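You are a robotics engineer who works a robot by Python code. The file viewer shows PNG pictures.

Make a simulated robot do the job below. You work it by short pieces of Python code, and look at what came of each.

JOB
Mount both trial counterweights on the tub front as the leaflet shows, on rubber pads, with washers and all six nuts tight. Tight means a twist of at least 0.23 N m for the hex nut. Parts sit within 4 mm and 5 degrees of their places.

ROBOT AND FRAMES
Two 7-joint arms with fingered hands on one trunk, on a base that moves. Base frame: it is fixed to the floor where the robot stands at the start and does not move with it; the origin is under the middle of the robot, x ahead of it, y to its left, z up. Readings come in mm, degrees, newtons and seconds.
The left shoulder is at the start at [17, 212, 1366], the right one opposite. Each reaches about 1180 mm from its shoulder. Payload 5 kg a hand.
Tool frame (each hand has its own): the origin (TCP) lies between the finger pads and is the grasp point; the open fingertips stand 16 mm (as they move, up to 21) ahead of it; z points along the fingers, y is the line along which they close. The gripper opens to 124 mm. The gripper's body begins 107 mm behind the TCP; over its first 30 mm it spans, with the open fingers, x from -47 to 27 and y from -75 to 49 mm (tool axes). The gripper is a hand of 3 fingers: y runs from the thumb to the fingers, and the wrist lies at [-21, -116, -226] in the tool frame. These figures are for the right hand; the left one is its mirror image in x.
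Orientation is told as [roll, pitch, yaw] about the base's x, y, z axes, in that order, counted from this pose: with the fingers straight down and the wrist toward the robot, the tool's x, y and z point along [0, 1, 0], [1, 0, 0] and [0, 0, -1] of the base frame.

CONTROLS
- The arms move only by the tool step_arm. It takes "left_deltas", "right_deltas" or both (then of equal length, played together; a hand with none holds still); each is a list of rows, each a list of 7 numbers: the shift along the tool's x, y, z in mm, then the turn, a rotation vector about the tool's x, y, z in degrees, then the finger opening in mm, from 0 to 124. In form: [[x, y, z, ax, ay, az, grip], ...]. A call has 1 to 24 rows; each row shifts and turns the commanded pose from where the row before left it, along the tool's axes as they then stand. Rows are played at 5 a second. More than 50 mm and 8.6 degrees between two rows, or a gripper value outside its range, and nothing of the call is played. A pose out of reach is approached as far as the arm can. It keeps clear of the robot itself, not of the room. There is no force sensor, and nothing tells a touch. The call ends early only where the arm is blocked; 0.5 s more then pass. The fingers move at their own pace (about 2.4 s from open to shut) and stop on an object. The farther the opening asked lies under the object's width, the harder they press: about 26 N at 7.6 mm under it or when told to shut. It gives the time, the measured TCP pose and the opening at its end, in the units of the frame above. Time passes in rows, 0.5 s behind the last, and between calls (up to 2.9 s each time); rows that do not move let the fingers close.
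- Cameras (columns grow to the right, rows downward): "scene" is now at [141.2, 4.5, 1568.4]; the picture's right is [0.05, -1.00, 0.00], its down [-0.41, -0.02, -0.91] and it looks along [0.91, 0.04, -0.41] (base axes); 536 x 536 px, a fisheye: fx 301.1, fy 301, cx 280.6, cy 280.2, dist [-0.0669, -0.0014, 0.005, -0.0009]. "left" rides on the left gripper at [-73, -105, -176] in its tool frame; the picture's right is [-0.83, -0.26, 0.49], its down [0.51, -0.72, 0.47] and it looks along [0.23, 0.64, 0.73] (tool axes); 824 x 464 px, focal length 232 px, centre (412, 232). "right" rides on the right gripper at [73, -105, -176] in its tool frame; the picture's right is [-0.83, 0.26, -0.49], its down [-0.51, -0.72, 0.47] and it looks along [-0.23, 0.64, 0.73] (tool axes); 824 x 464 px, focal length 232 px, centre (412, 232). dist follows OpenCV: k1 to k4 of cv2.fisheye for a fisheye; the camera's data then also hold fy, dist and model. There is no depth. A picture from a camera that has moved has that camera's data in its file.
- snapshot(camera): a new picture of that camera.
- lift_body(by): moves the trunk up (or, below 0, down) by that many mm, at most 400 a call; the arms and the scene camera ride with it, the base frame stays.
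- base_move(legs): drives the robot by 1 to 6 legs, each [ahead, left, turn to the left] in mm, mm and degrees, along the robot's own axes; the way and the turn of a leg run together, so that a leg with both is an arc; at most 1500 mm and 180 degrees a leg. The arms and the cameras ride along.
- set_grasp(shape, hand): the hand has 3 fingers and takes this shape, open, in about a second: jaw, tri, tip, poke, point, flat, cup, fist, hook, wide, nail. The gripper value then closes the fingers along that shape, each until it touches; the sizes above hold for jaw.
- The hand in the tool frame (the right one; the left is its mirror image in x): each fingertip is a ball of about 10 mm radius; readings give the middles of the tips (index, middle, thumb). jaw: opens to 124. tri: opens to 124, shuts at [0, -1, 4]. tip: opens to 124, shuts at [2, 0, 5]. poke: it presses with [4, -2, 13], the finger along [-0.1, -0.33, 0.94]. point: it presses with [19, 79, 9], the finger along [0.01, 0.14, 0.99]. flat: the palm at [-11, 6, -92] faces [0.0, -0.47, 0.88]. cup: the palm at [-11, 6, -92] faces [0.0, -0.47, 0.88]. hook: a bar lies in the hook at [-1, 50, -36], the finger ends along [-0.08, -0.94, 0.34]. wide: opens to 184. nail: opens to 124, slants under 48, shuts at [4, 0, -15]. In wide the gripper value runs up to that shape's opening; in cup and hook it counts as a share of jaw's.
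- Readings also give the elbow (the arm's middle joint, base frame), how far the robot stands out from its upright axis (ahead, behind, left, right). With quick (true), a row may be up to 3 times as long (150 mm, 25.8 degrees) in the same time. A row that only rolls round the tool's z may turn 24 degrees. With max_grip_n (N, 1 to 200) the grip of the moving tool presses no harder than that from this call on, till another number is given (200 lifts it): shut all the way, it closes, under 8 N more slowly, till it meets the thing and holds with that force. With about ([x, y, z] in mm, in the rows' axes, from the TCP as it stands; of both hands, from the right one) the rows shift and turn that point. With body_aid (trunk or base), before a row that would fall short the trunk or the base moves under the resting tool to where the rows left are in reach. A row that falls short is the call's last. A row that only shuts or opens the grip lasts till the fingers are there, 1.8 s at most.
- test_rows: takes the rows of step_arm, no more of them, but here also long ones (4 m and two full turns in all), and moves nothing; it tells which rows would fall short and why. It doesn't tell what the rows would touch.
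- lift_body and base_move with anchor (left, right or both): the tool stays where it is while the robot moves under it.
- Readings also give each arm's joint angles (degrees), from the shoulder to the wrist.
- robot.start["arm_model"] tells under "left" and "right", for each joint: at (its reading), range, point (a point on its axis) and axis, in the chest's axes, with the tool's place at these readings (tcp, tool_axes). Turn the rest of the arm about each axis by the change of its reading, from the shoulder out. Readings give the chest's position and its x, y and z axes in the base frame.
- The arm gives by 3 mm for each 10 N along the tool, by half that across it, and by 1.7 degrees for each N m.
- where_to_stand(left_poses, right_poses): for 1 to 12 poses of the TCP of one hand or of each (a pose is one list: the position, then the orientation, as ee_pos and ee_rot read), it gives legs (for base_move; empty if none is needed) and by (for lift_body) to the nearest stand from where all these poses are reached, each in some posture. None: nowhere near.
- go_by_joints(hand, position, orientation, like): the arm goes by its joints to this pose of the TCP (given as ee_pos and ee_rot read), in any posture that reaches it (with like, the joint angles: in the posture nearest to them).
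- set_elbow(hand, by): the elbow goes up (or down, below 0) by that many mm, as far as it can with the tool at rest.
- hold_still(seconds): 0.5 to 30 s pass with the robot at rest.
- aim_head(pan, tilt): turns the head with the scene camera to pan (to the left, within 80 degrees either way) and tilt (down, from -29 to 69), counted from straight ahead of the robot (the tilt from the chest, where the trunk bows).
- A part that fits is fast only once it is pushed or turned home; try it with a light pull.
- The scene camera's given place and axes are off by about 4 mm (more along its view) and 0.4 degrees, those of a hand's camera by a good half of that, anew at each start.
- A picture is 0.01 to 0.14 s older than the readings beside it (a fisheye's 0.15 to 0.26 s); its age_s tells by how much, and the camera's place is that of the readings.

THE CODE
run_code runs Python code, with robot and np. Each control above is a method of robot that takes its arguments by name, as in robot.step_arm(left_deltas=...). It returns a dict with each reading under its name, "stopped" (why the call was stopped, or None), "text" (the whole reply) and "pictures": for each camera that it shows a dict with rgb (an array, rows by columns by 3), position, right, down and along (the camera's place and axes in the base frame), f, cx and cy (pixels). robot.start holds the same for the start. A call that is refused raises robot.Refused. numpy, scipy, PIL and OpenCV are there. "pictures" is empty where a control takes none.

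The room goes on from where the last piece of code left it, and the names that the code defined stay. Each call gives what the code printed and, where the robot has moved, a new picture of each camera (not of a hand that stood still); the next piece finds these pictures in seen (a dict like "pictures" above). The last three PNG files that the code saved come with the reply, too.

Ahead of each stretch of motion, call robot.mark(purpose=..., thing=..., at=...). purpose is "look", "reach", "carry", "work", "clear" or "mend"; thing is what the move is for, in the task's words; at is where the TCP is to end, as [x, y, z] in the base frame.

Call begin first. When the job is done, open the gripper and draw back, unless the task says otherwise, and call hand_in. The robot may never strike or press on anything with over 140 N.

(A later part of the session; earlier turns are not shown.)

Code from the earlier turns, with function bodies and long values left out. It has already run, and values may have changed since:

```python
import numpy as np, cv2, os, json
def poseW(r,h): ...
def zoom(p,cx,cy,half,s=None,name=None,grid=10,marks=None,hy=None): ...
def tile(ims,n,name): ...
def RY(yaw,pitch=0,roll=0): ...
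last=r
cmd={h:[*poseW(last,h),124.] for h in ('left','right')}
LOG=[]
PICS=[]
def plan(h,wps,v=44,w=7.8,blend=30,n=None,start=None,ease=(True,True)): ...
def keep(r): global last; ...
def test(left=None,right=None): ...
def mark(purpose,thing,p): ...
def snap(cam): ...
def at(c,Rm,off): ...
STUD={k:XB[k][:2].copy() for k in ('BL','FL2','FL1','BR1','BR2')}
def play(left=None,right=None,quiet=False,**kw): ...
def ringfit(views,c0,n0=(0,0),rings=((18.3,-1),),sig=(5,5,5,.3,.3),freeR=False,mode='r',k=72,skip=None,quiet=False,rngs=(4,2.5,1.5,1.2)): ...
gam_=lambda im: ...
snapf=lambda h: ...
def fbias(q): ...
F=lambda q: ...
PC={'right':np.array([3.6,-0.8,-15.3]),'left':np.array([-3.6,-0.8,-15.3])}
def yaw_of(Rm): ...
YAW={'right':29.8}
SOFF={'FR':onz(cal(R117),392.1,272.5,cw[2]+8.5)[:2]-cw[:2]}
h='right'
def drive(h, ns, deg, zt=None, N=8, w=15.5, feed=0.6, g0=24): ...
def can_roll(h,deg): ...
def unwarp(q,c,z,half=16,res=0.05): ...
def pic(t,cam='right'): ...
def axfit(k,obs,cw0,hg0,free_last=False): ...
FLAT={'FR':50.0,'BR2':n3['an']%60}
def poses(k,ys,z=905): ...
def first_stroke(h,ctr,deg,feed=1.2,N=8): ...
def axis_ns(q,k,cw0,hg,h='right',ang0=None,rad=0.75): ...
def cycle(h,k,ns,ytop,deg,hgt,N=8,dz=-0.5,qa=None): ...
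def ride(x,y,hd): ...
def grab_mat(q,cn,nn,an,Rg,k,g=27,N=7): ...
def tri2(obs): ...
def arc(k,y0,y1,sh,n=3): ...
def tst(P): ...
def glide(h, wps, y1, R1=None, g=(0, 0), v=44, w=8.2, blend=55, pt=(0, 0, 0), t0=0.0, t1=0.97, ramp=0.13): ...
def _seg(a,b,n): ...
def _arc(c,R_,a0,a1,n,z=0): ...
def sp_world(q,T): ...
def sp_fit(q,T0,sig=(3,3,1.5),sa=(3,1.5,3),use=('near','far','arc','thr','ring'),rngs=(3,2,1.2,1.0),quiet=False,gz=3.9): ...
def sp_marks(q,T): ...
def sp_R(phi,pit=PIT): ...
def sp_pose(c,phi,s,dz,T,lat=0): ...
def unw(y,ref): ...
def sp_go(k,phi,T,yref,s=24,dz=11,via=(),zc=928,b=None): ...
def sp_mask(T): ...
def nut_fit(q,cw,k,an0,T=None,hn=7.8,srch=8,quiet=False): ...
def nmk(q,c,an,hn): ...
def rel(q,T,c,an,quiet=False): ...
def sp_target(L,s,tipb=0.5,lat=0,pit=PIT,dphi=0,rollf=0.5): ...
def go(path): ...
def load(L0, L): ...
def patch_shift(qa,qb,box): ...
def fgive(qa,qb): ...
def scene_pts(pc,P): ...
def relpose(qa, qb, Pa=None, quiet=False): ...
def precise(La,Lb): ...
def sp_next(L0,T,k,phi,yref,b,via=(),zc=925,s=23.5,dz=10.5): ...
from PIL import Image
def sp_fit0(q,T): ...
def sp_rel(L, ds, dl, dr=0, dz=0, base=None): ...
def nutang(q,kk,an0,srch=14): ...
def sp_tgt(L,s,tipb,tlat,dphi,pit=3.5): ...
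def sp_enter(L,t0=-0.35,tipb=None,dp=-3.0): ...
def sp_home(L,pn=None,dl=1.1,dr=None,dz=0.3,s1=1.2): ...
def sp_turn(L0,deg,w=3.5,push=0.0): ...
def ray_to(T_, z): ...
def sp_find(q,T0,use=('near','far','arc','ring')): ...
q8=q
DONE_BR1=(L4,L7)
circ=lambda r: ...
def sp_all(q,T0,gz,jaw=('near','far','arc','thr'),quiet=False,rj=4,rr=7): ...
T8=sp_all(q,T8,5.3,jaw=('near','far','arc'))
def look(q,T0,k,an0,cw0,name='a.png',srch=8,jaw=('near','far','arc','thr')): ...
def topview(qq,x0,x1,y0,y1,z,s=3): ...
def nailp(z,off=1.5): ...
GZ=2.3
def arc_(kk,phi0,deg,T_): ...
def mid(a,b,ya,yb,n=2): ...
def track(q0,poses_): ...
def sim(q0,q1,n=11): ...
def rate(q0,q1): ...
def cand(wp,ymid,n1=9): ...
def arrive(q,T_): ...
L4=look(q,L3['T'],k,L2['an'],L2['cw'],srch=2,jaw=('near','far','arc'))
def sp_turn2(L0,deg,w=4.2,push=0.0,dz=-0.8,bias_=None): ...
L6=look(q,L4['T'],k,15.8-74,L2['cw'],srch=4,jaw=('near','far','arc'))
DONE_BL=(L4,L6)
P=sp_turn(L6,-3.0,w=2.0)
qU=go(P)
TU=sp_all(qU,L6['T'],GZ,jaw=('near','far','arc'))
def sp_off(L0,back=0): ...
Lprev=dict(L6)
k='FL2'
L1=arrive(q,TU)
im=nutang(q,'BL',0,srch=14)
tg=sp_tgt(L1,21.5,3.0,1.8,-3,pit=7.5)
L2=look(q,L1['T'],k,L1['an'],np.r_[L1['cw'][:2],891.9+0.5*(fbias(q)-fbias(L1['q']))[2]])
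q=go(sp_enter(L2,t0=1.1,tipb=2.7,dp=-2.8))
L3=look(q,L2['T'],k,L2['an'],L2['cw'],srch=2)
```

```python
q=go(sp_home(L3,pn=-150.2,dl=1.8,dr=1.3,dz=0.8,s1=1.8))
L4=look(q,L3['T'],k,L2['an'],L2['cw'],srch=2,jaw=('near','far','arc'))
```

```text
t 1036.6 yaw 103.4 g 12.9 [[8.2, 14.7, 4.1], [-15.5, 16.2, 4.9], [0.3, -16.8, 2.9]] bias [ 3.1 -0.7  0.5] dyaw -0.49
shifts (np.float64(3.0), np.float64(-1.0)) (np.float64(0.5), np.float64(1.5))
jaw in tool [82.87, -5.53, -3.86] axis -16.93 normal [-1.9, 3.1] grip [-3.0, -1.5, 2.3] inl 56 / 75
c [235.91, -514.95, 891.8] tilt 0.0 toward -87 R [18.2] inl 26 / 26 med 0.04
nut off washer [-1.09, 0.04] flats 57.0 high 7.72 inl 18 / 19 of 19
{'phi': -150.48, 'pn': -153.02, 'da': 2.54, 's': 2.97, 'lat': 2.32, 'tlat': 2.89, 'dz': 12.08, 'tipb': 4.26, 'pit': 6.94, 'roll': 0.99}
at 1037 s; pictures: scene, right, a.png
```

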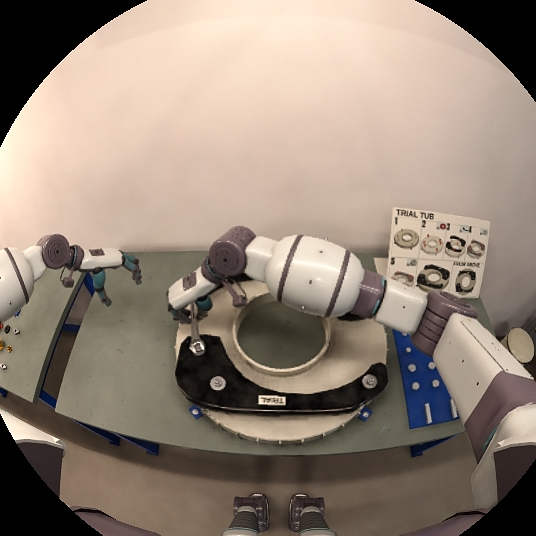

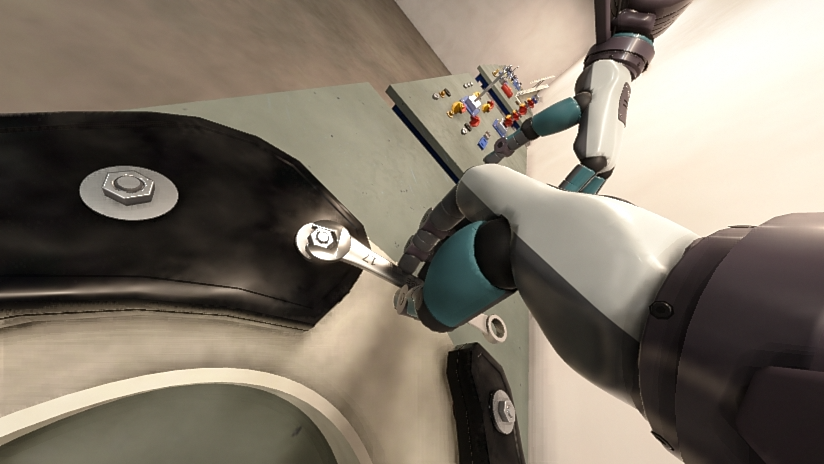

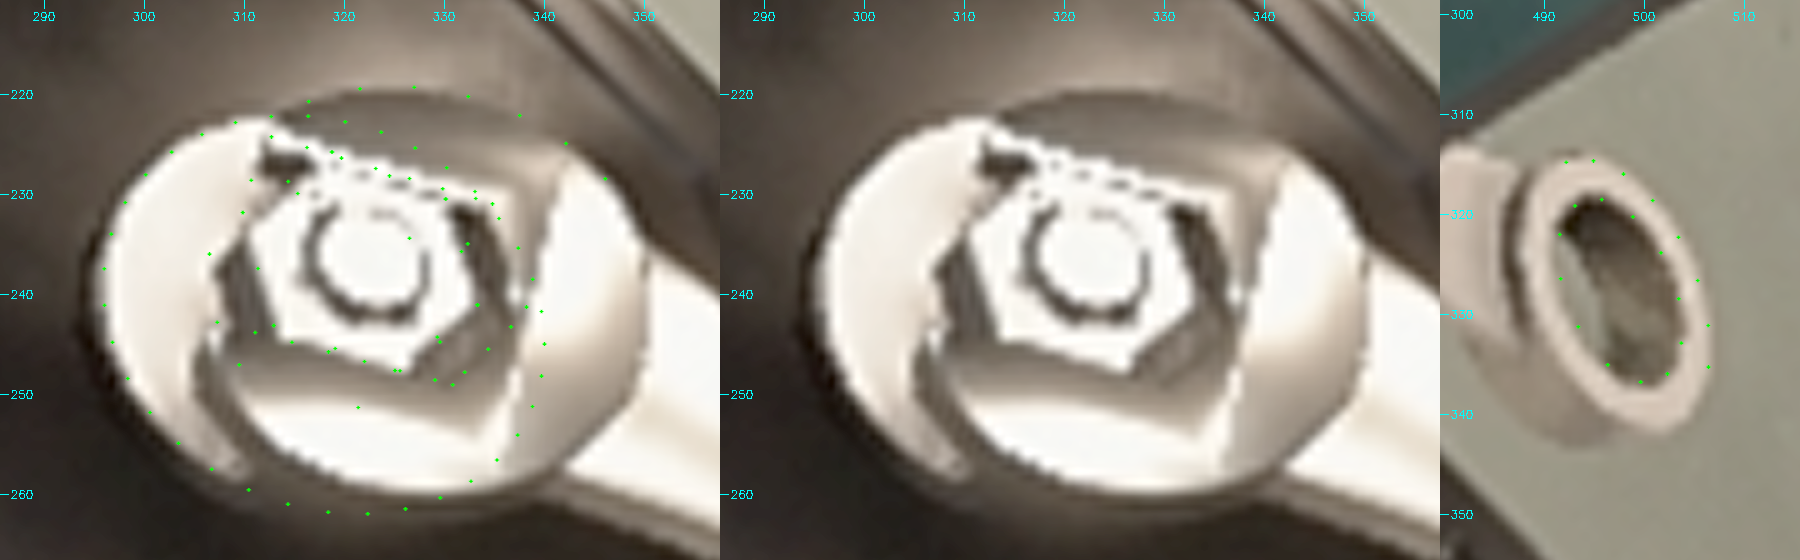

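```python
L4['pn']=-150.2
P=sp_turn2(L4,78,push=0.5,bias_=np.array([2.9,-0.8,0.3])); t=test(right=P); assert 'every row' in t['text']
mark('work','hex nut',P[-1][0]); q=go(P)
L6=look(q,L4['T'],k,60-75,L2['cw'],srch=4,jaw=('near','far','arc')); load(L4,L6)
```

```text
20 rows: every row is in reach
right fingertips at the last pose, as now bent (base frame): [[1142.0, -355.0, 908.0], [1164.0, -364.0, 910.0], [1136.0, -387.0, 907.0]]
t 1041.1 yaw 25.4 g 12.9 [[8.2, 14.7, 4.1], [-15.5, 16.2, 4.9], [-0.4, -15.4, 2.9]] bias [ 3.6 -1.3 -1.1] dyaw -0.22
shifts (np.float64(0.5), np.float64(-1.5)) (np.float64(-1.0), np.float64(0.0))
jaw in tool [83.34, -5.45, -4.43] axis -16.83 normal [-2.2, 2.3] grip [-2.5, -1.6, 2.2] inl 64 / 77
c [235.14, -515.18, 891.8] tilt 0.0 toward 78 R [18.2] inl 22 / 22 med 0.06
nut off washer [-1.02, -0.54] flats 39.4 high 7.63 inl 16 / 16 of 16
{'phi': 131.63, 'pn': 129.42, 'da': 2.22, 's': 2.2, 'lat': 1.19, 'tlat': 1.69, 'dz': 10.85, 'tipb': 3.12, 'pit': 6.54, 'roll': -0.82}
commanded 78.0 spanner turned 77.9 | hand give (tool) [-0.5  0.   1.8] yaw give 0.27 | washer moved in tool [ 0.3  0.5 -1.7] | jaw moved in tool [ 0.5  0.1 -0.6]
at 1041 s; pictures: scene, right, a.png
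```

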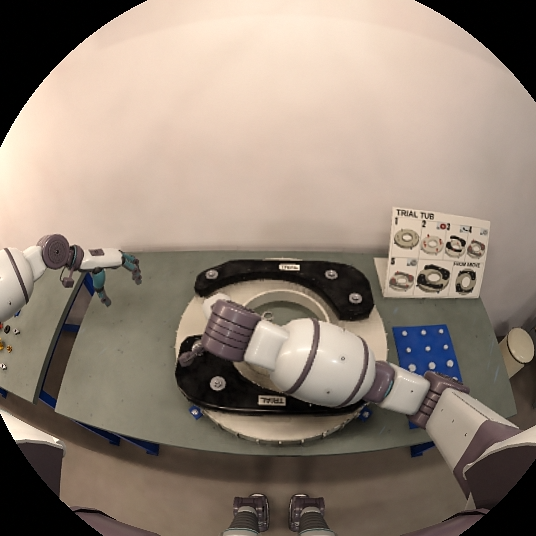

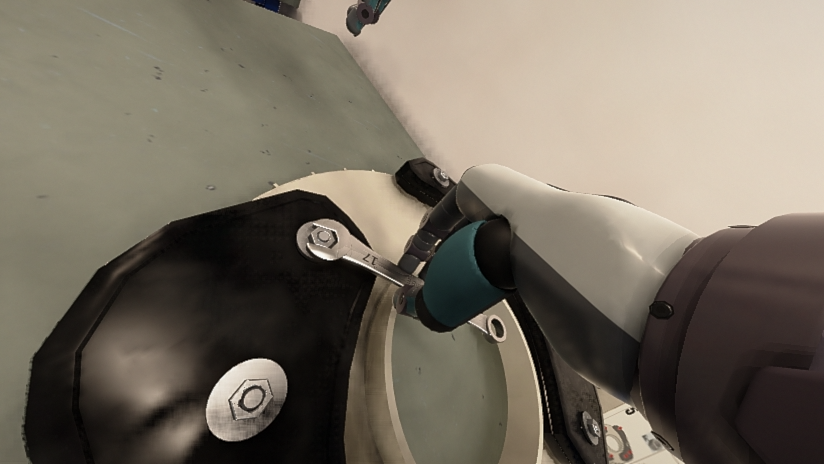

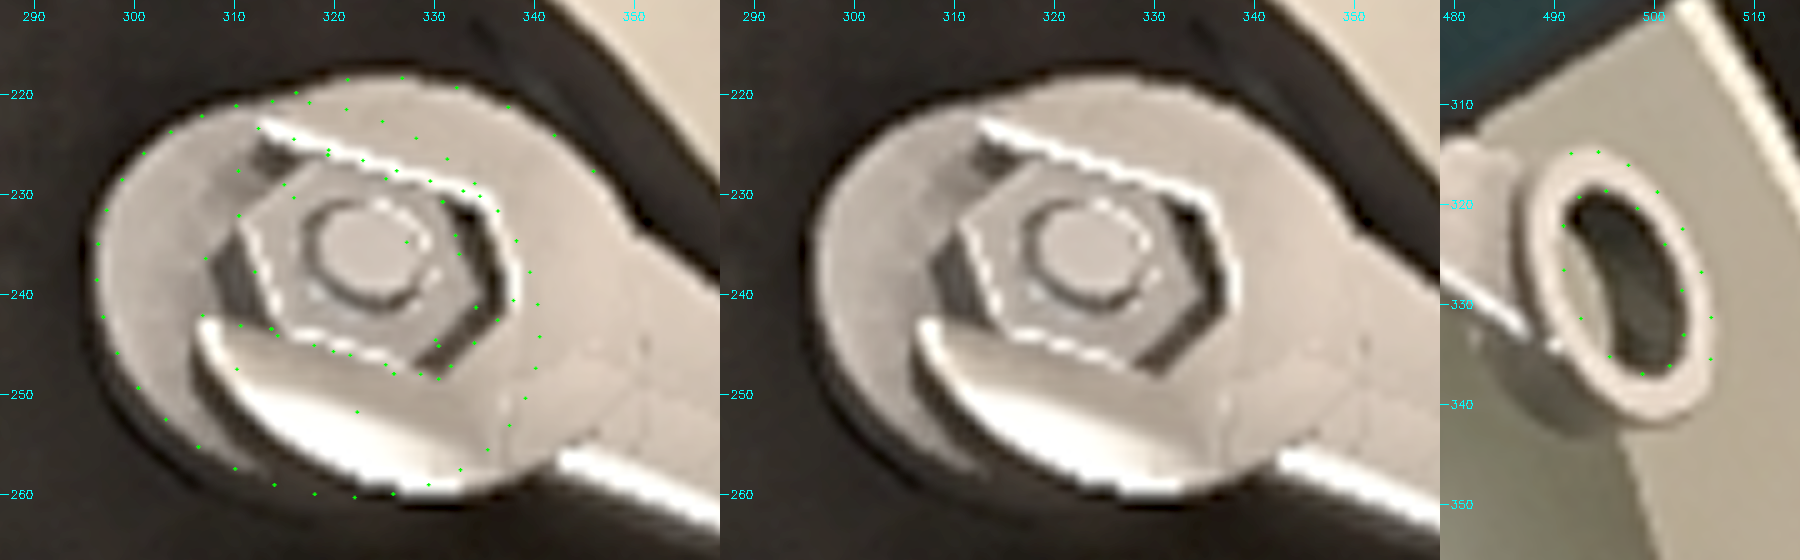

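```python
DONE_FL2=(L4,L6); qU_BL=qU
P=sp_turn(L6,-3.0,w=2.0); mark('clear','hex nut',P[-1][0]); qU=go(P)
TU=sp_all(qU,L6['T'],GZ,jaw=('near','far','arc'))
def truebias(qq,T_,cw0):
    cw_=ringfit([qq],cw0,rings=((18.2,-1),),sig=(3,3,0.05,.001,.001),skip=sp_mask(T_),rngs=(3,2,1.5,1.2),quiet=True)[0]; return fbias(qq)-(cw_-cw0)
for nm,La,qb_,Tb_ in (('BR1',DONE_BR1[1],q8,T8),('BL',DONE_BL[1],qU_BL,DONE_BL[1]['T']),('FL2',L6,qU,TU)):
    d=truebias(La['q'],La['T'],La['cw'])-truebias(qb_,Tb_,La['cw']); print(nm,'give along tool y',round(d@La['q']['cmd'][1][:,1],2),'x',round(d@La['q']['cmd'][1][:,0],2),'readings only',round((fbias(La['q'])-fbias(qb_))@La['q']['cmd'][1][:,1],2))
```

```text
t 1041.8 yaw 28.4 g 12.6 [[8.2, 14.7, 4.1], [-16.0, 15.2, 6.2], [1.2, -17.7, 3.2]] bias [ 1.7 -0.5 -1. ] dyaw -0.2
shifts (np.float64(-0.5), np.float64(-1.5)) (np.float64(-0.5), np.float64(2.5))
jaw in tool [83.89, -3.9, -4.23] axis -15.39 normal [-2.2, 1.1] grip [-2.0, -2.1, 2.4] inl 72 / 78
BR1 give along tool y 1.08 x 0.01 readings only 0.86
BL give along tool y 0.45 x -0.81 readings only -0.03
FL2 give along tool y 2.07 x -1.13 readings only 1.31
at 1042 s; pictures: scene, right
```

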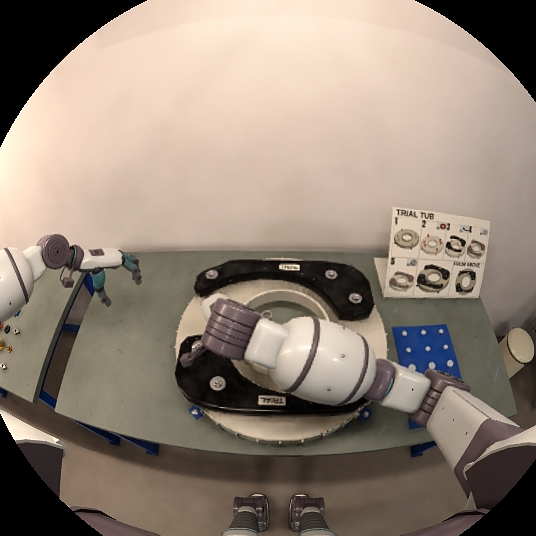

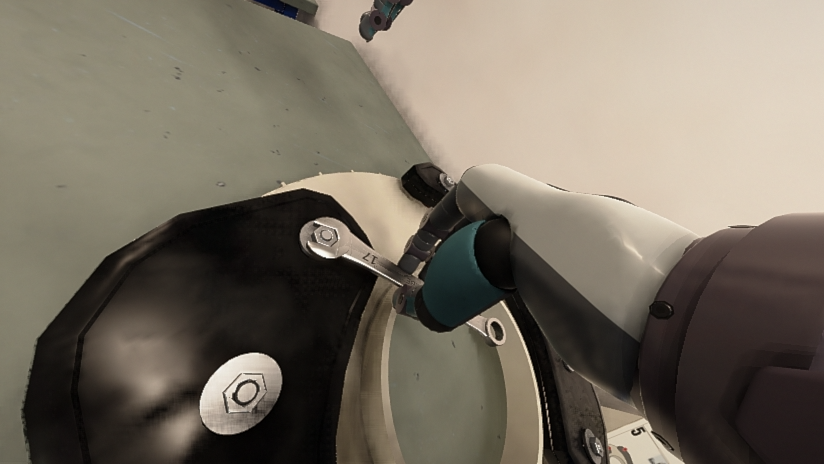

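```python
im=nutang(qU,'FL1',45,srch=14)
assert last['right_grip_width']>12
Lprev=dict(L6); Lprev['T']=TU; k='FL1'; print(FLAT[k],SOFF[k])
q=sp_next(Lprev,TU,k,195-3,90,np.array([2.8,-0.8,0.0]),s=24.0,dz=14.5,zc=924)
print(last['right_joint angles']); L1=arrive(q,TU)
tile([im,nutang(q,'FL2',43,srch=14)],2,'b.png')
```

```text
nut off washer [-0.6, -0.68] flats 44.5 high 7.54 inl 51 / 64 of 64
45.0 [-0.4 -0.3]
15 rows: every row is in reach
right fingertips at the last pose, as now bent (base frame): [[1099.0, -362.0, 911.0], [1118.0, -348.0, 915.0], [1124.0, -383.0, 912.0]]
least height over other nuts 99
t 1045.6 yaw 86.9 g 0.0 bias [ 2.1 -0.2  0.4]
[56.9, 28.1, -73.7, 115.1, 50.7, -58.3, -9.9]
shifts (np.float64(-3.0), np.float64(-3.5)) (np.float64(0.0), np.float64(0.5))
jaw in tool [88.23, -7.42, -5.49] axis -16.94 normal [-3.0, 1.8] grip [2.5, -3.4, 2.3] inl 18 / 30
c [147.02, -574.33, 891.98] tilt 0.0 toward -90 R [18.2] inl 54 / 54 med 0.07
nut off washer [-0.15, -0.36] flats 43.8 high 7.58 inl 40 / 51 of 56
{'phi': -166.69, 'pn': -166.19, 'da': -0.5, 's': 18.1, 'lat': 1.54, 'tlat': 1.42, 'dz': 14.59, 'tipb': 6.78, 'pit': 6.91, 'roll': 0.59}
free depth [ 0.1 -0.5  1. ]
nut off washer [-0.71, -0.28] flats 46.2 high 7.54 inl 55 / 67 of 72
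at 1046 s; pictures: scene, right, a.png, b.png
```

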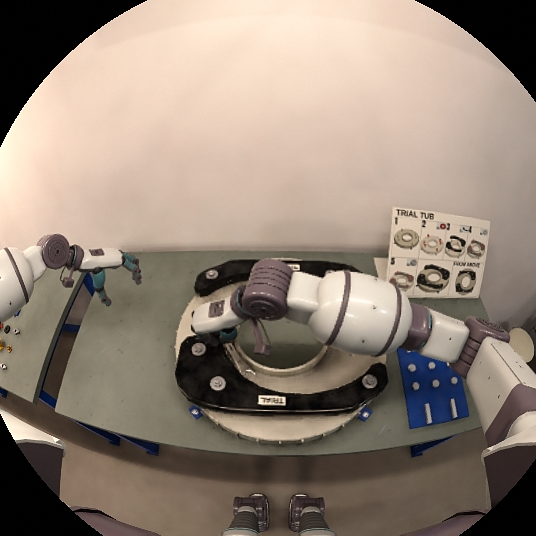

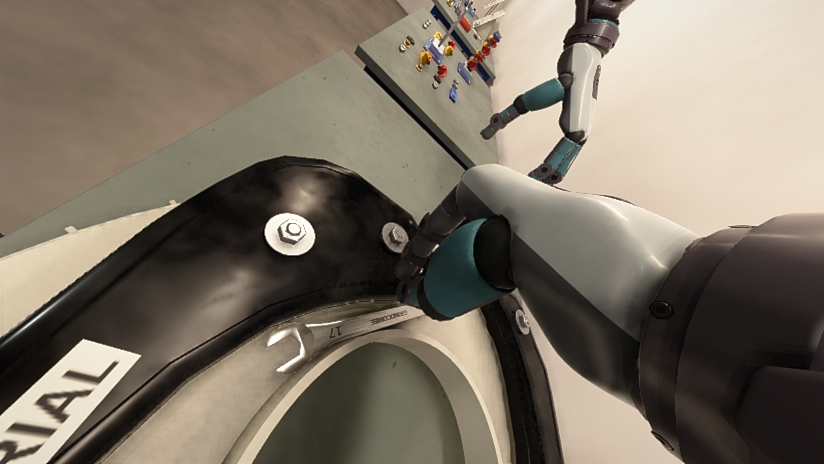

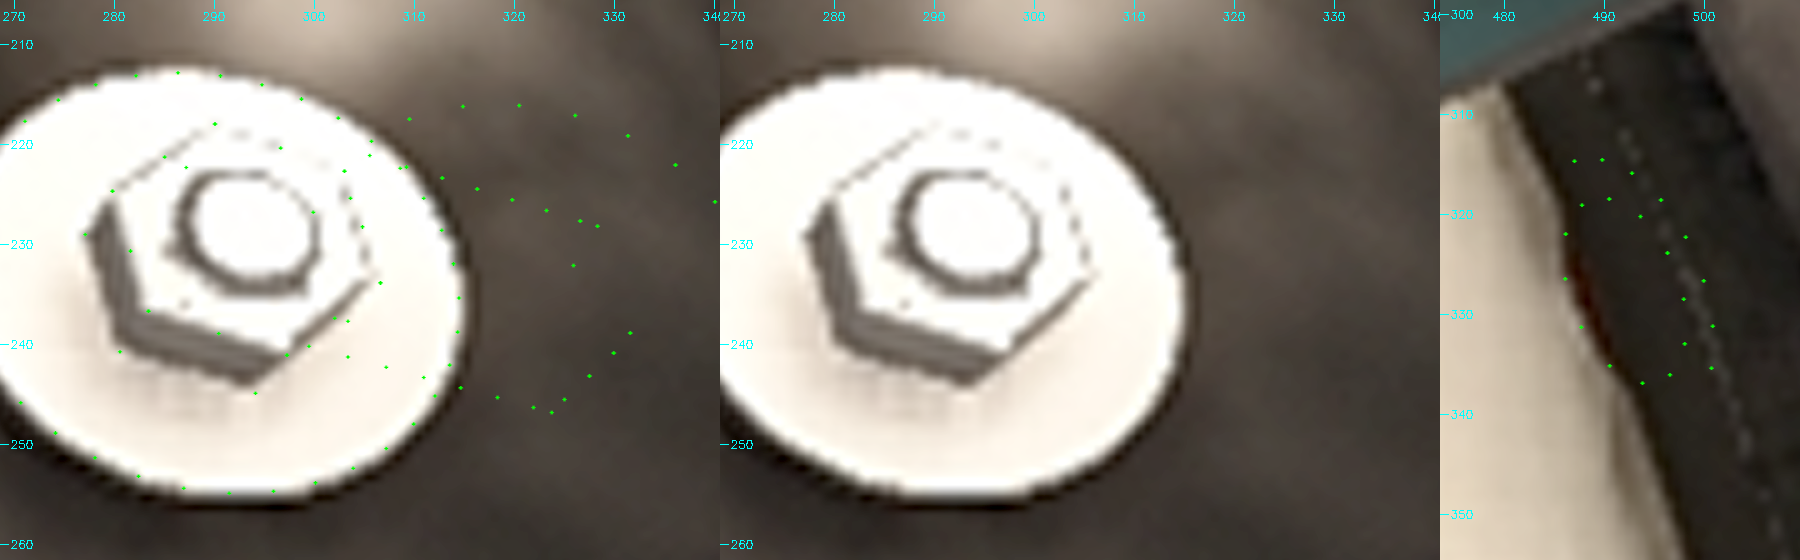

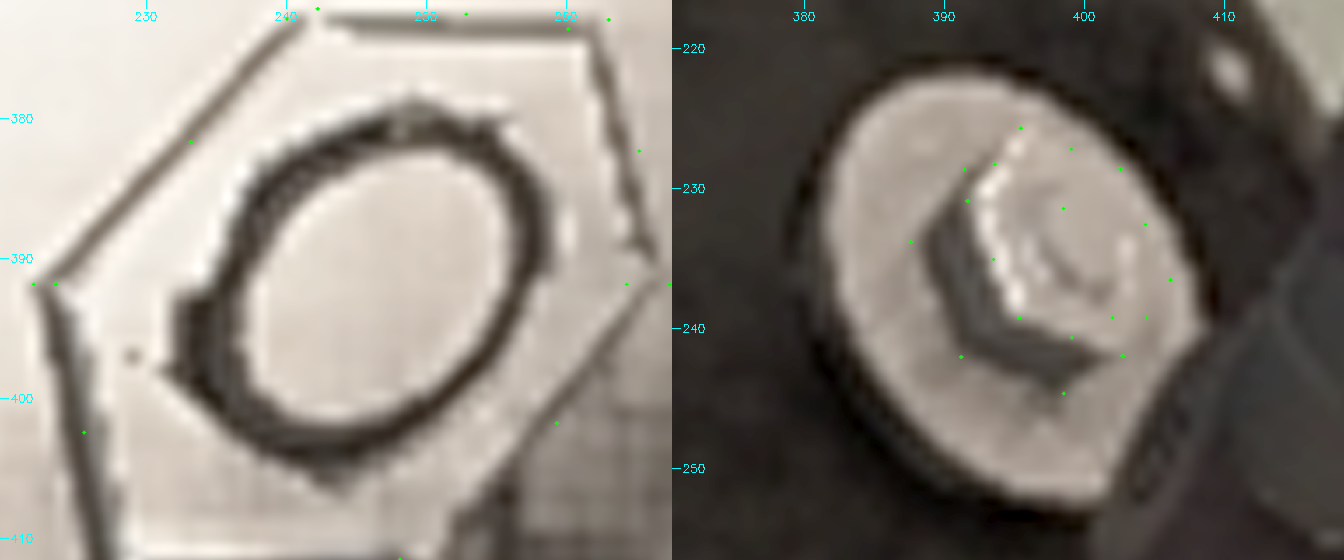

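```python
print([(l['t'],l.get('right_grip_width'),l.get('right_fingertips')) for l in LOG[-4:]])
qD=q; ql=snapf('left'); qs=snap('scene')
Image.fromarray(gam_(q['rgb'])).resize((1648,928),Image.BICUBIC).save('b.png')
tile([topview(q,130,410,-760,-500,843,3),topview(ql,130,410,-760,-500,843,3)],2,'a.png')
tile([zoom(qs,245,355,50,9,hy=45),zoom(ql,690,110,90,5,hy=81)],2,'c.png')
```

```text
[(1041.1, 12.9, [[8.2, 14.7, 4.1], [-15.5, 16.2, 4.9], [-0.4, -15.4, 2.9]]), (1041.8, 12.6, [[8.2, 14.7, 4.1], [-16.0, 15.2, 6.2], [1.2, -17.7, 3.2]]), (1042.9, 13.5, [[8.2, 14.7, 4.1], [-16.4, 15.1, 3.8], [1.2, -17.7, 3.2]]), (1045.6, 0.0, [[8.5, 8.8, 4.2], [-15.6, 7.1, 5.6], [-0.7, -7.3, 3.6]])]
at 1046 s; pictures: b.png, a.png, c.png
```

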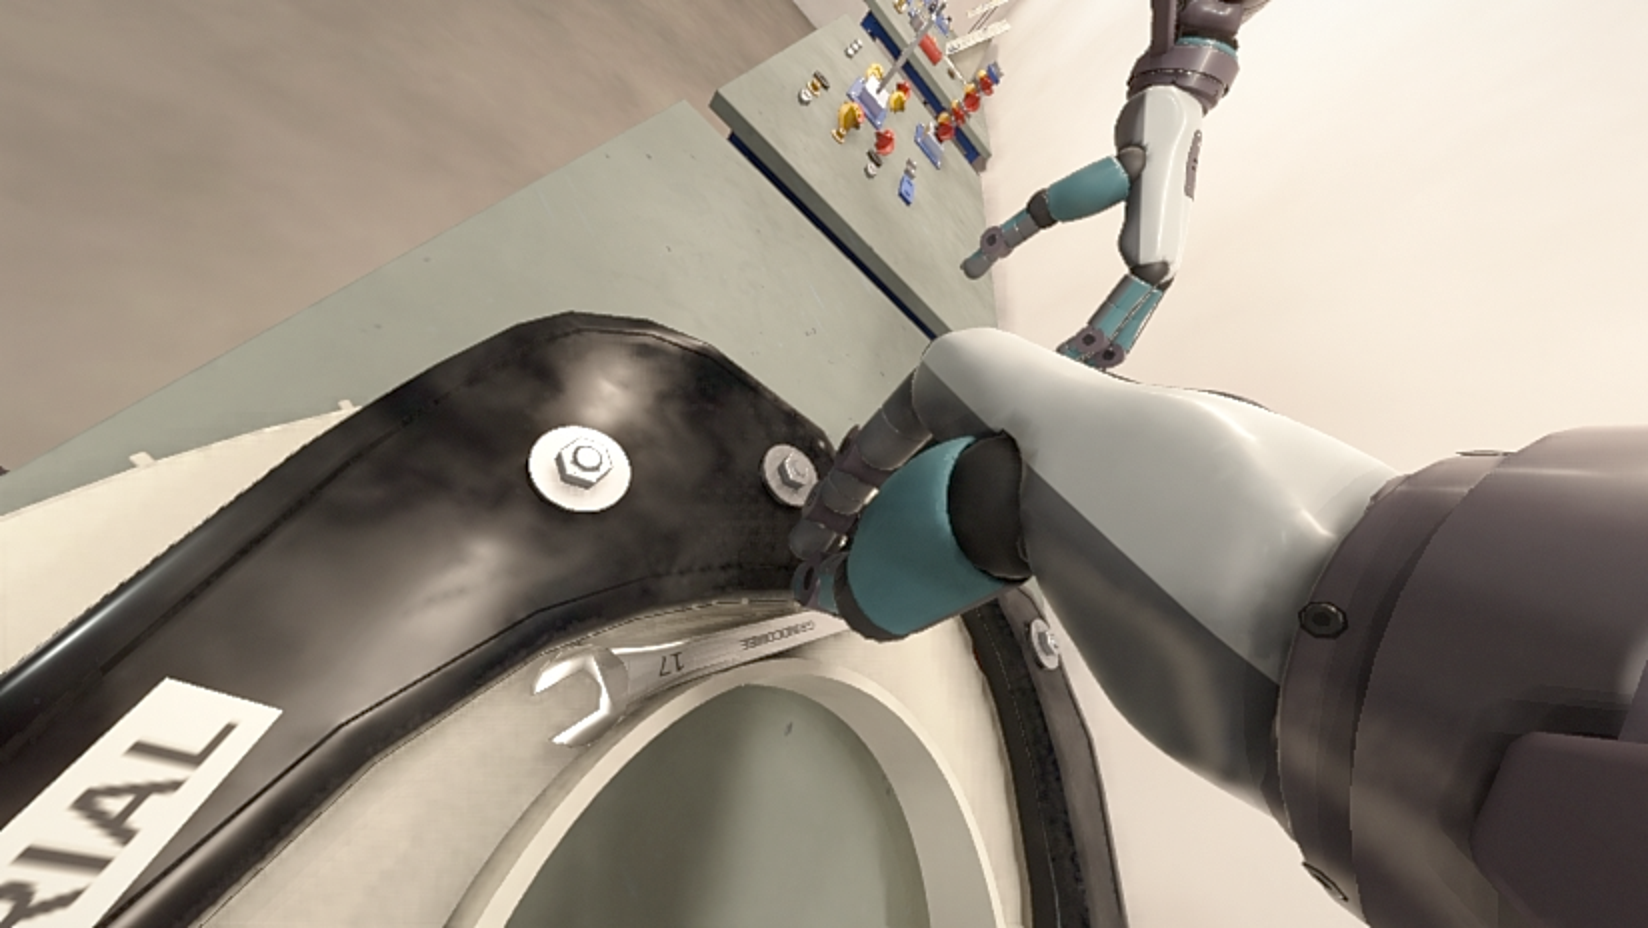

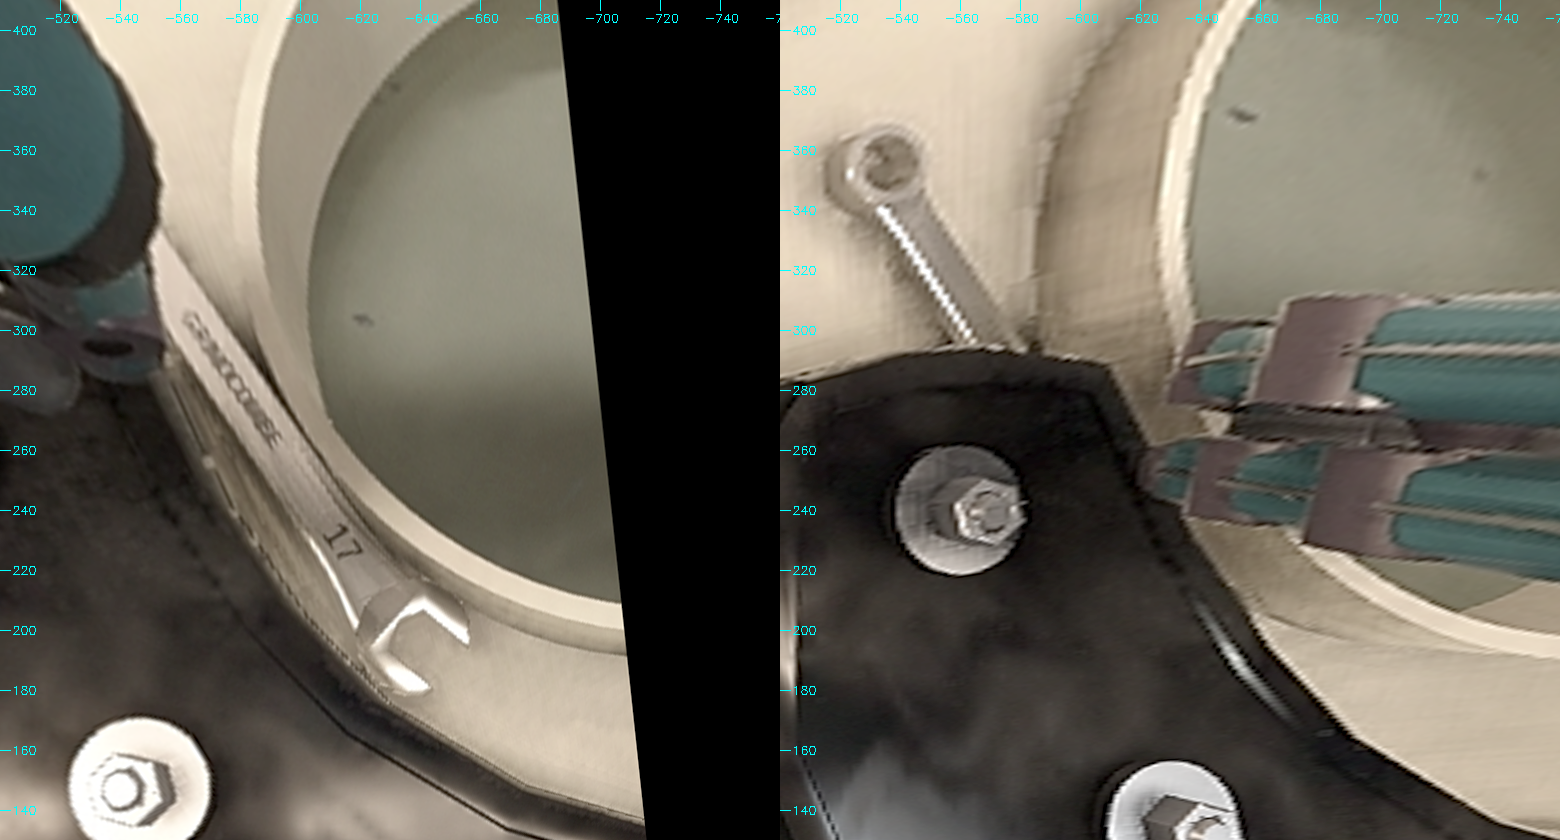

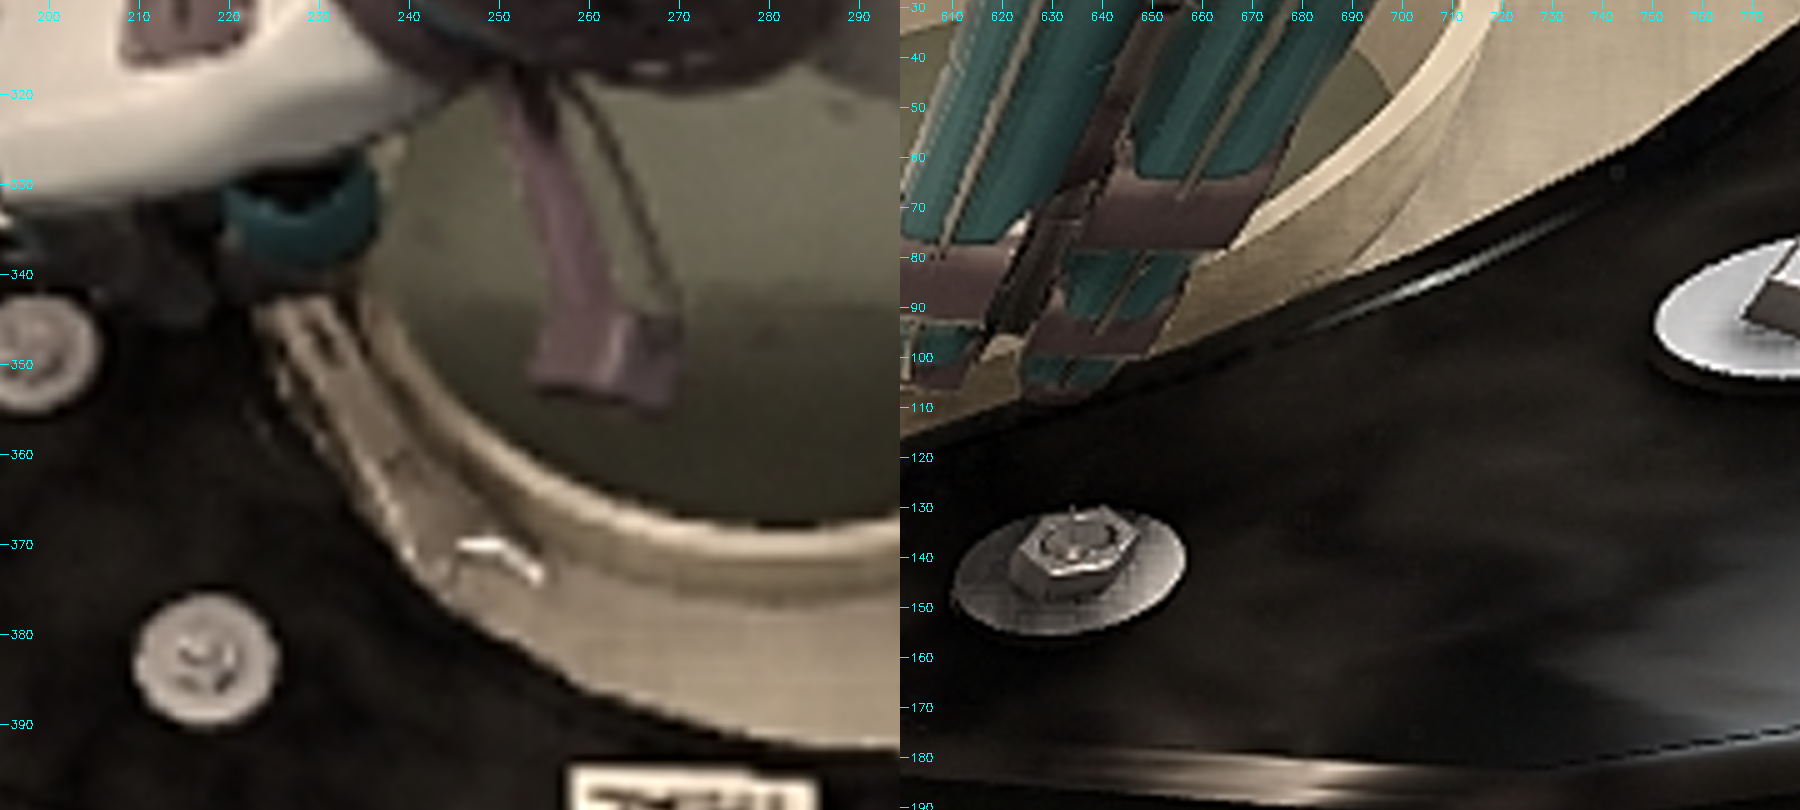

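```python
out=[]
for x in PICS:
    r_=x['read']
    if x['cam']=='right' and r_ and 430<r_['t']<922 and 'right_ee_pos' in r_:
        p_,R_=poseW(r_,'right')
        kk=[k_ for k_ in STUD if np.linalg.norm(p_[:2]-STUD[k_])<12 and p_[2]<905]
        if kk: out.append((kk[0],r_['t'],r_['right_shape'],round(p_[2],1),round(yaw_of(R_)),r_['right_grip_width']))
import itertools
for kk,g_ in itertools.groupby(out,key=lambda x:x[0]):
    g_=list(g_); print(kk,len(g_),[tuple(x[1:]) for x in g_[-11:]])
```

```text
FR 36 [(501.9, 'nail', np.float64(887.2), 155, 10.8), (503.9, 'nail', np.float64(888.5), 70, 10.7), (505.1, 'nail', np.float64(886.9), 45, 11.4), (505.8, 'nail', np.float64(887.3), 45, 14.9), (507.4, 'nail', np.float64(887.0), 20, 28.3), (508.8, 'nail', np.float64(887.3), 20, 7.6), (510.1, 'nail', np.float64(887.7), 6, 6.3), (511.2, 'nail', np.float64(888.6), -4, 6.2), (512.2, 'nail', np.float64(888.7), -14, 5.5), (512.2, 'nail', np.float64(888.7), -14, 5.5), (513.6, 'nail', np.float64(886.0), -15, 30.4)]
BR2 21 [(578.6, 'nail', np.float64(890.3), -30, 9.1), (579.9, 'nail', np.float64(889.3), -30, 29.9), (582.5, 'nail', np.float64(887.5), 96, 31.3), (586.8, 'nail', np.float64(890.7), -54, 9.6), (588.1, 'nail', np.float64(889.3), -54, 29.1), (590.5, 'nail', np.float64(888.1), 74, 30.9), (594.5, 'nail', np.float64(887.6), 30, 8.1), (595.7, 'nail', np.float64(889.8), 9, 8.2), (597.8, 'nail', np.float64(887.8), 37, 28.6), (599.9, 'nail', np.float64(889.4), 25, 8.7), (601.2, 'nail', np.float64(888.4), 25, 30.8)]
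BR1 15 [(629.2, 'nail', np.float64(892.5), -128, 9.3), (634.0, 'nail', np.float64(891.0), 112, 33.4), (639.2, 'nail', np.float64(890.9), -128, 10.7), (644.1, 'nail', np.float64(888.6), 112, 32.0), (644.1, 'nail', np.float64(888.6), 112, 32.0), (649.5, 'nail', np.float64(888.7), -128, 10.5), (654.3, 'nail', np.float64(888.5), 112, 32.0), (659.6, 'nail', np.float64(888.6), -128, 10.9), (664.4, 'nail', np.float64(888.7), 112, 32.0), (670.2, 'nail', np.float64(890.1), -128, 10.6), (674.1, 'nail', np.float64(889.6), 52, 31.7)]
FL2 11 [(697.2, 'nail', np.float64(898.7), -130, 8.0), (702.4, 'nail', np.float64(897.3), -70, 8.6), (709.0, 'nail', np.float64(892.4), -130, 32.8), (715.8, 'nail', np.float64(893.7), -70, 9.2), (722.6, 'nail', np.float64(889.4), -130, 32.2), (729.4, 'nail', np.float64(892.4), -70, 10.0), (736.1, 'nail', np.float64(890.6), -130, 30.8), (742.7, 'nail', np.float64(889.7), -70, 10.8), (749.5, 'nail', np.float64(888.7), -130, 32.5), (756.3, 'nail', np.float64(891.2), -40, 9.9), (757.9, 'nail', np.float64(888.7), -40, 30.2)]
FL1 13 [(776.9, 'nail', np.float64(893.4), -120, 25.9), (783.6, 'nail', np.float64(889.5), -60, 9.3), (789.2, 'nail', np.float64(888.5), -120, 33.3), (795.8, 'nail', np.float64(888.9), -60, 10.5), (801.6, 'nail', np.float64(888.4), -120, 32.1), (808.5, 'nail', np.float64(889.9), -60, 10.6), (814.1, 'nail', np.float64(889.2), -119, 32.4), (820.7, 'nail', np.float64(887.3), -59, 10.5), (826.7, 'nail', np.float64(887.8), -119, 33.5), (833.6, 'nail', np.float64(888.5), -29, 6.0), (834.9, 'nail', np.float64(886.0), -30, 31.8)]
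BL 12 [(859.9, 'nail', np.float64(893.0), -165, 10.9), (864.9, 'nail', np.float64(889.9), -105, 9.6), (870.4, 'nail', np.float64(891.0), -165, 32.5), (876.6, 'nail', np.float64(892.1), -105, 10.1), (882.4, 'nail', np.float64(890.2), -165, 32.3), (888.7, 'nail', np.float64(891.9), -105, 10.6), (894.4, 'nail', np.float64(886.8), -165, 32.6), (901.2, 'nail', np.float64(891.7), -105, 9.5), (907.1, 'nail', np.float64(891.3), -165, 31.3), (913.0, 'nail', np.float64(890.1), -75, 9.9), (914.5, 'nail', np.float64(886.9), -75, 31.1)]
at 1046 s; pictures: none, as the robot has not moved
```

```python
print(PC)
ims=[]
for t_ in (507.4,508.8,510.1,511.2,512.2,513.6,590.5,594.5,595.7,597.8,599.9,601.2):
    x=[y for y in PICS if y['cam']=='right' and abs(y['read']['t']-t_)<0.05][-1]; im=np.ascontiguousarray(gam_(zoom(x,412,276,22,7,grid=None))); cv2.putText(im,'%.1f y%d'%(t_,round(yaw_of(poseW(x['read'],'right')[1]))),(5,20),0,0.6,(0,255,0),2); ims.append(im)
tile(ims,6,'a.png')
```

```text
{'right': array([  4.3,  -2.1, -15.3]), 'left': array([ -3.6,  -0.8, -15.3])}
at 1046 s; pictures: a.png
```

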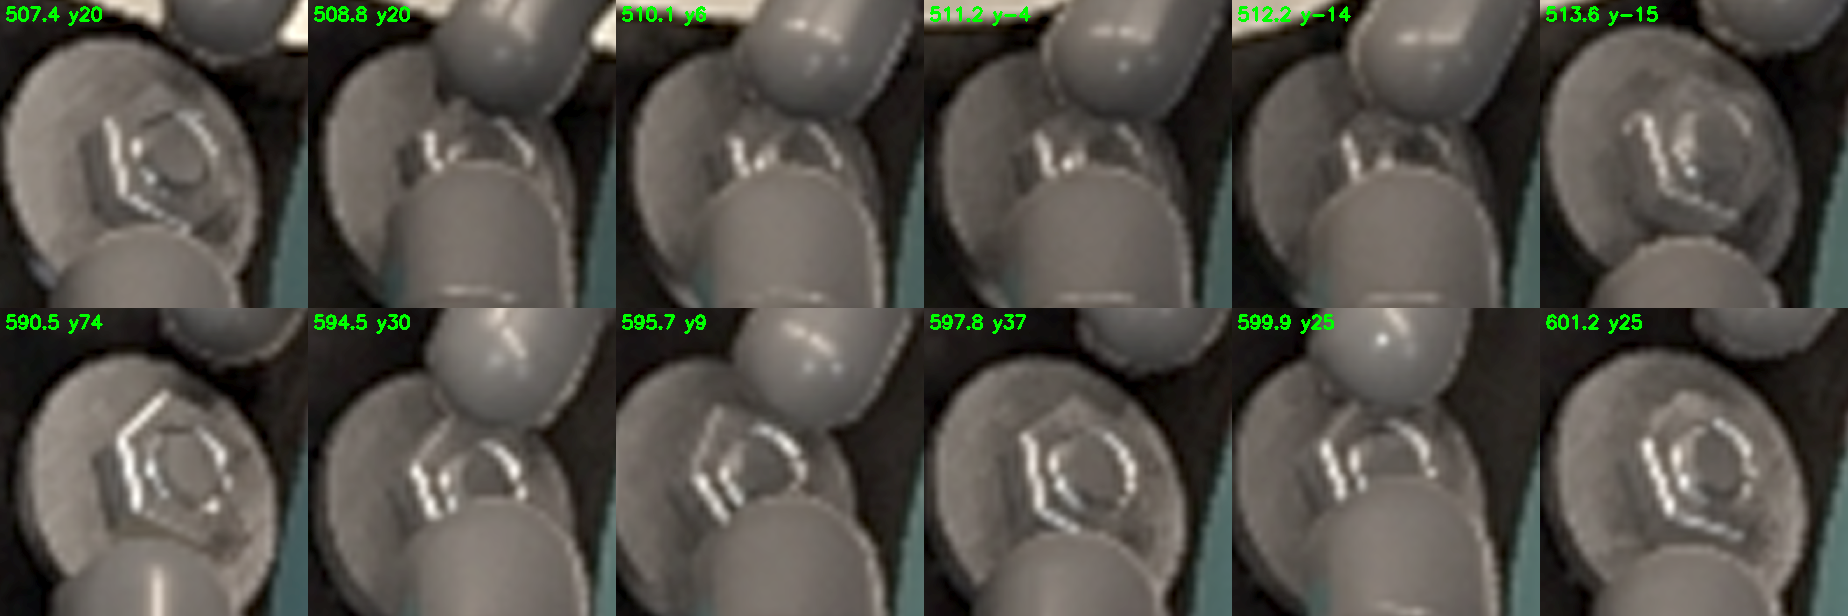

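```python
k='FL1'; yg=102; Rg=RY(yg); b=np.array([2.3,-0.5,0.2]); top=np.r_[np.array([146.9,-574.4])+SOFF[k],891.9+7.8]
pg=at(top,Rg,[PC[h][0],PC[h][1],-12.0])-b; print(pg)
path=glide(h,[[235,-568,932],np.r_[pg[:2],932]],yg,Rg,blend=20)
t=test(right=path+[[pg,Rg,32]]+[[at(top,RY(y_),[4.3,-2.1,-12])-b,RY(y_),0] for y_ in (85,65,45,30)]); assert 'every row' in t['text']
mark('reach','hex nut',pg); play(right=path,quiet=True); YAW[h]=yg
r=robot.set_grasp(shape='nail',hand='right'); keep(r)
p0=cmd[h][0].copy()
q=go([[p0+(pg+[0,0,5]-p0)*f,Rg,32] for f in (0.04,0.1,0.18,0.27,0.38,0.5,0.65,0.8,0.93,1)])
ns=axis_ns(q,k,np.array([146.9,-574.4,891.9]),7.8,h,ang0=44); Image.fromarray(ns['im']).save('a.png'); print(ns['ct'])
```

```text
[ 148.  -571.2  887.5]
10 rows: every row is in reach
right fingertips at the last pose, as now bent (base frame): [[1036.0, -430.0, 881.0], [1059.0, -440.0, 881.0], [1039.0, -449.0, 882.0]]
t 1051.4 yaw 102.0 g 30.9 [[3.9, 25.2, -14.1], [-12.4, -3.6, -57.3], [2.7, -26.4, -16.8]] bias [ 1.7  0.7 -0.7] dyaw -0.36
nut top over washer 6.98 side 0.05 flats 44.0 in tool [4.5, -3.0, -7.2] rel 2.4 score 0.48
[ 4.4 -3.  -8. ]
at 1051 s; pictures: scene, right, a.png
```

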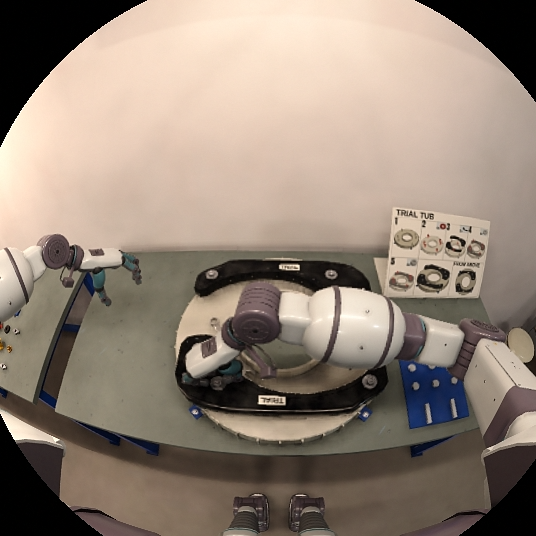

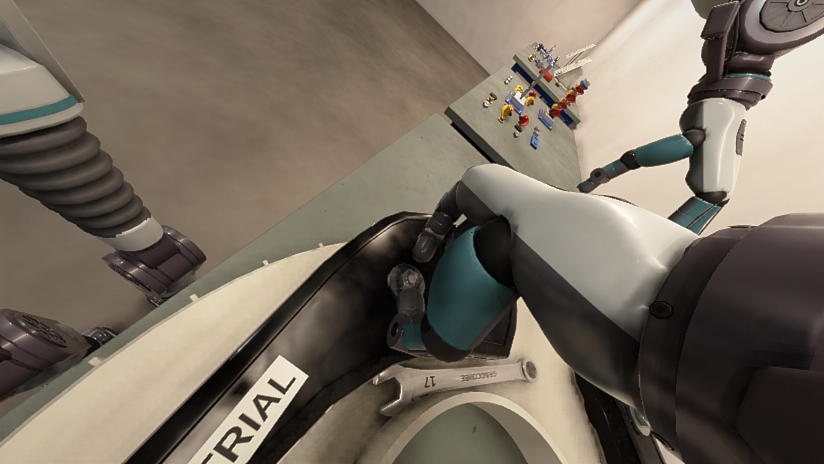

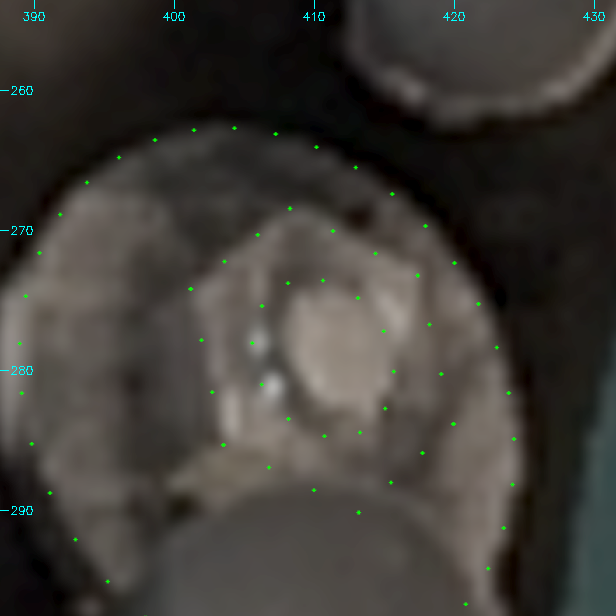

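```python
mark('work','hex nut',pg); qo0=q
q=drive(h,ns,36,zt=-12.4,N=200,w=7.0,feed=0.3)
tile([gam_(zoom(x,412,276,22,14)) for x in (qo0,q)],2,'a.png')
```

```text
shift [ 0.1 -0.9  4.4]
t 1054.2 yaw 66.0 g 6.5 [[6.5, 12.6, -14.5], [-0.9, -18.5, -16.0]] bias [ 4.6 -0.7 -0.1] dyaw (np.float64(-0.35), np.float64(-0.39))
at 1054 s; pictures: scene, right, a.png
```

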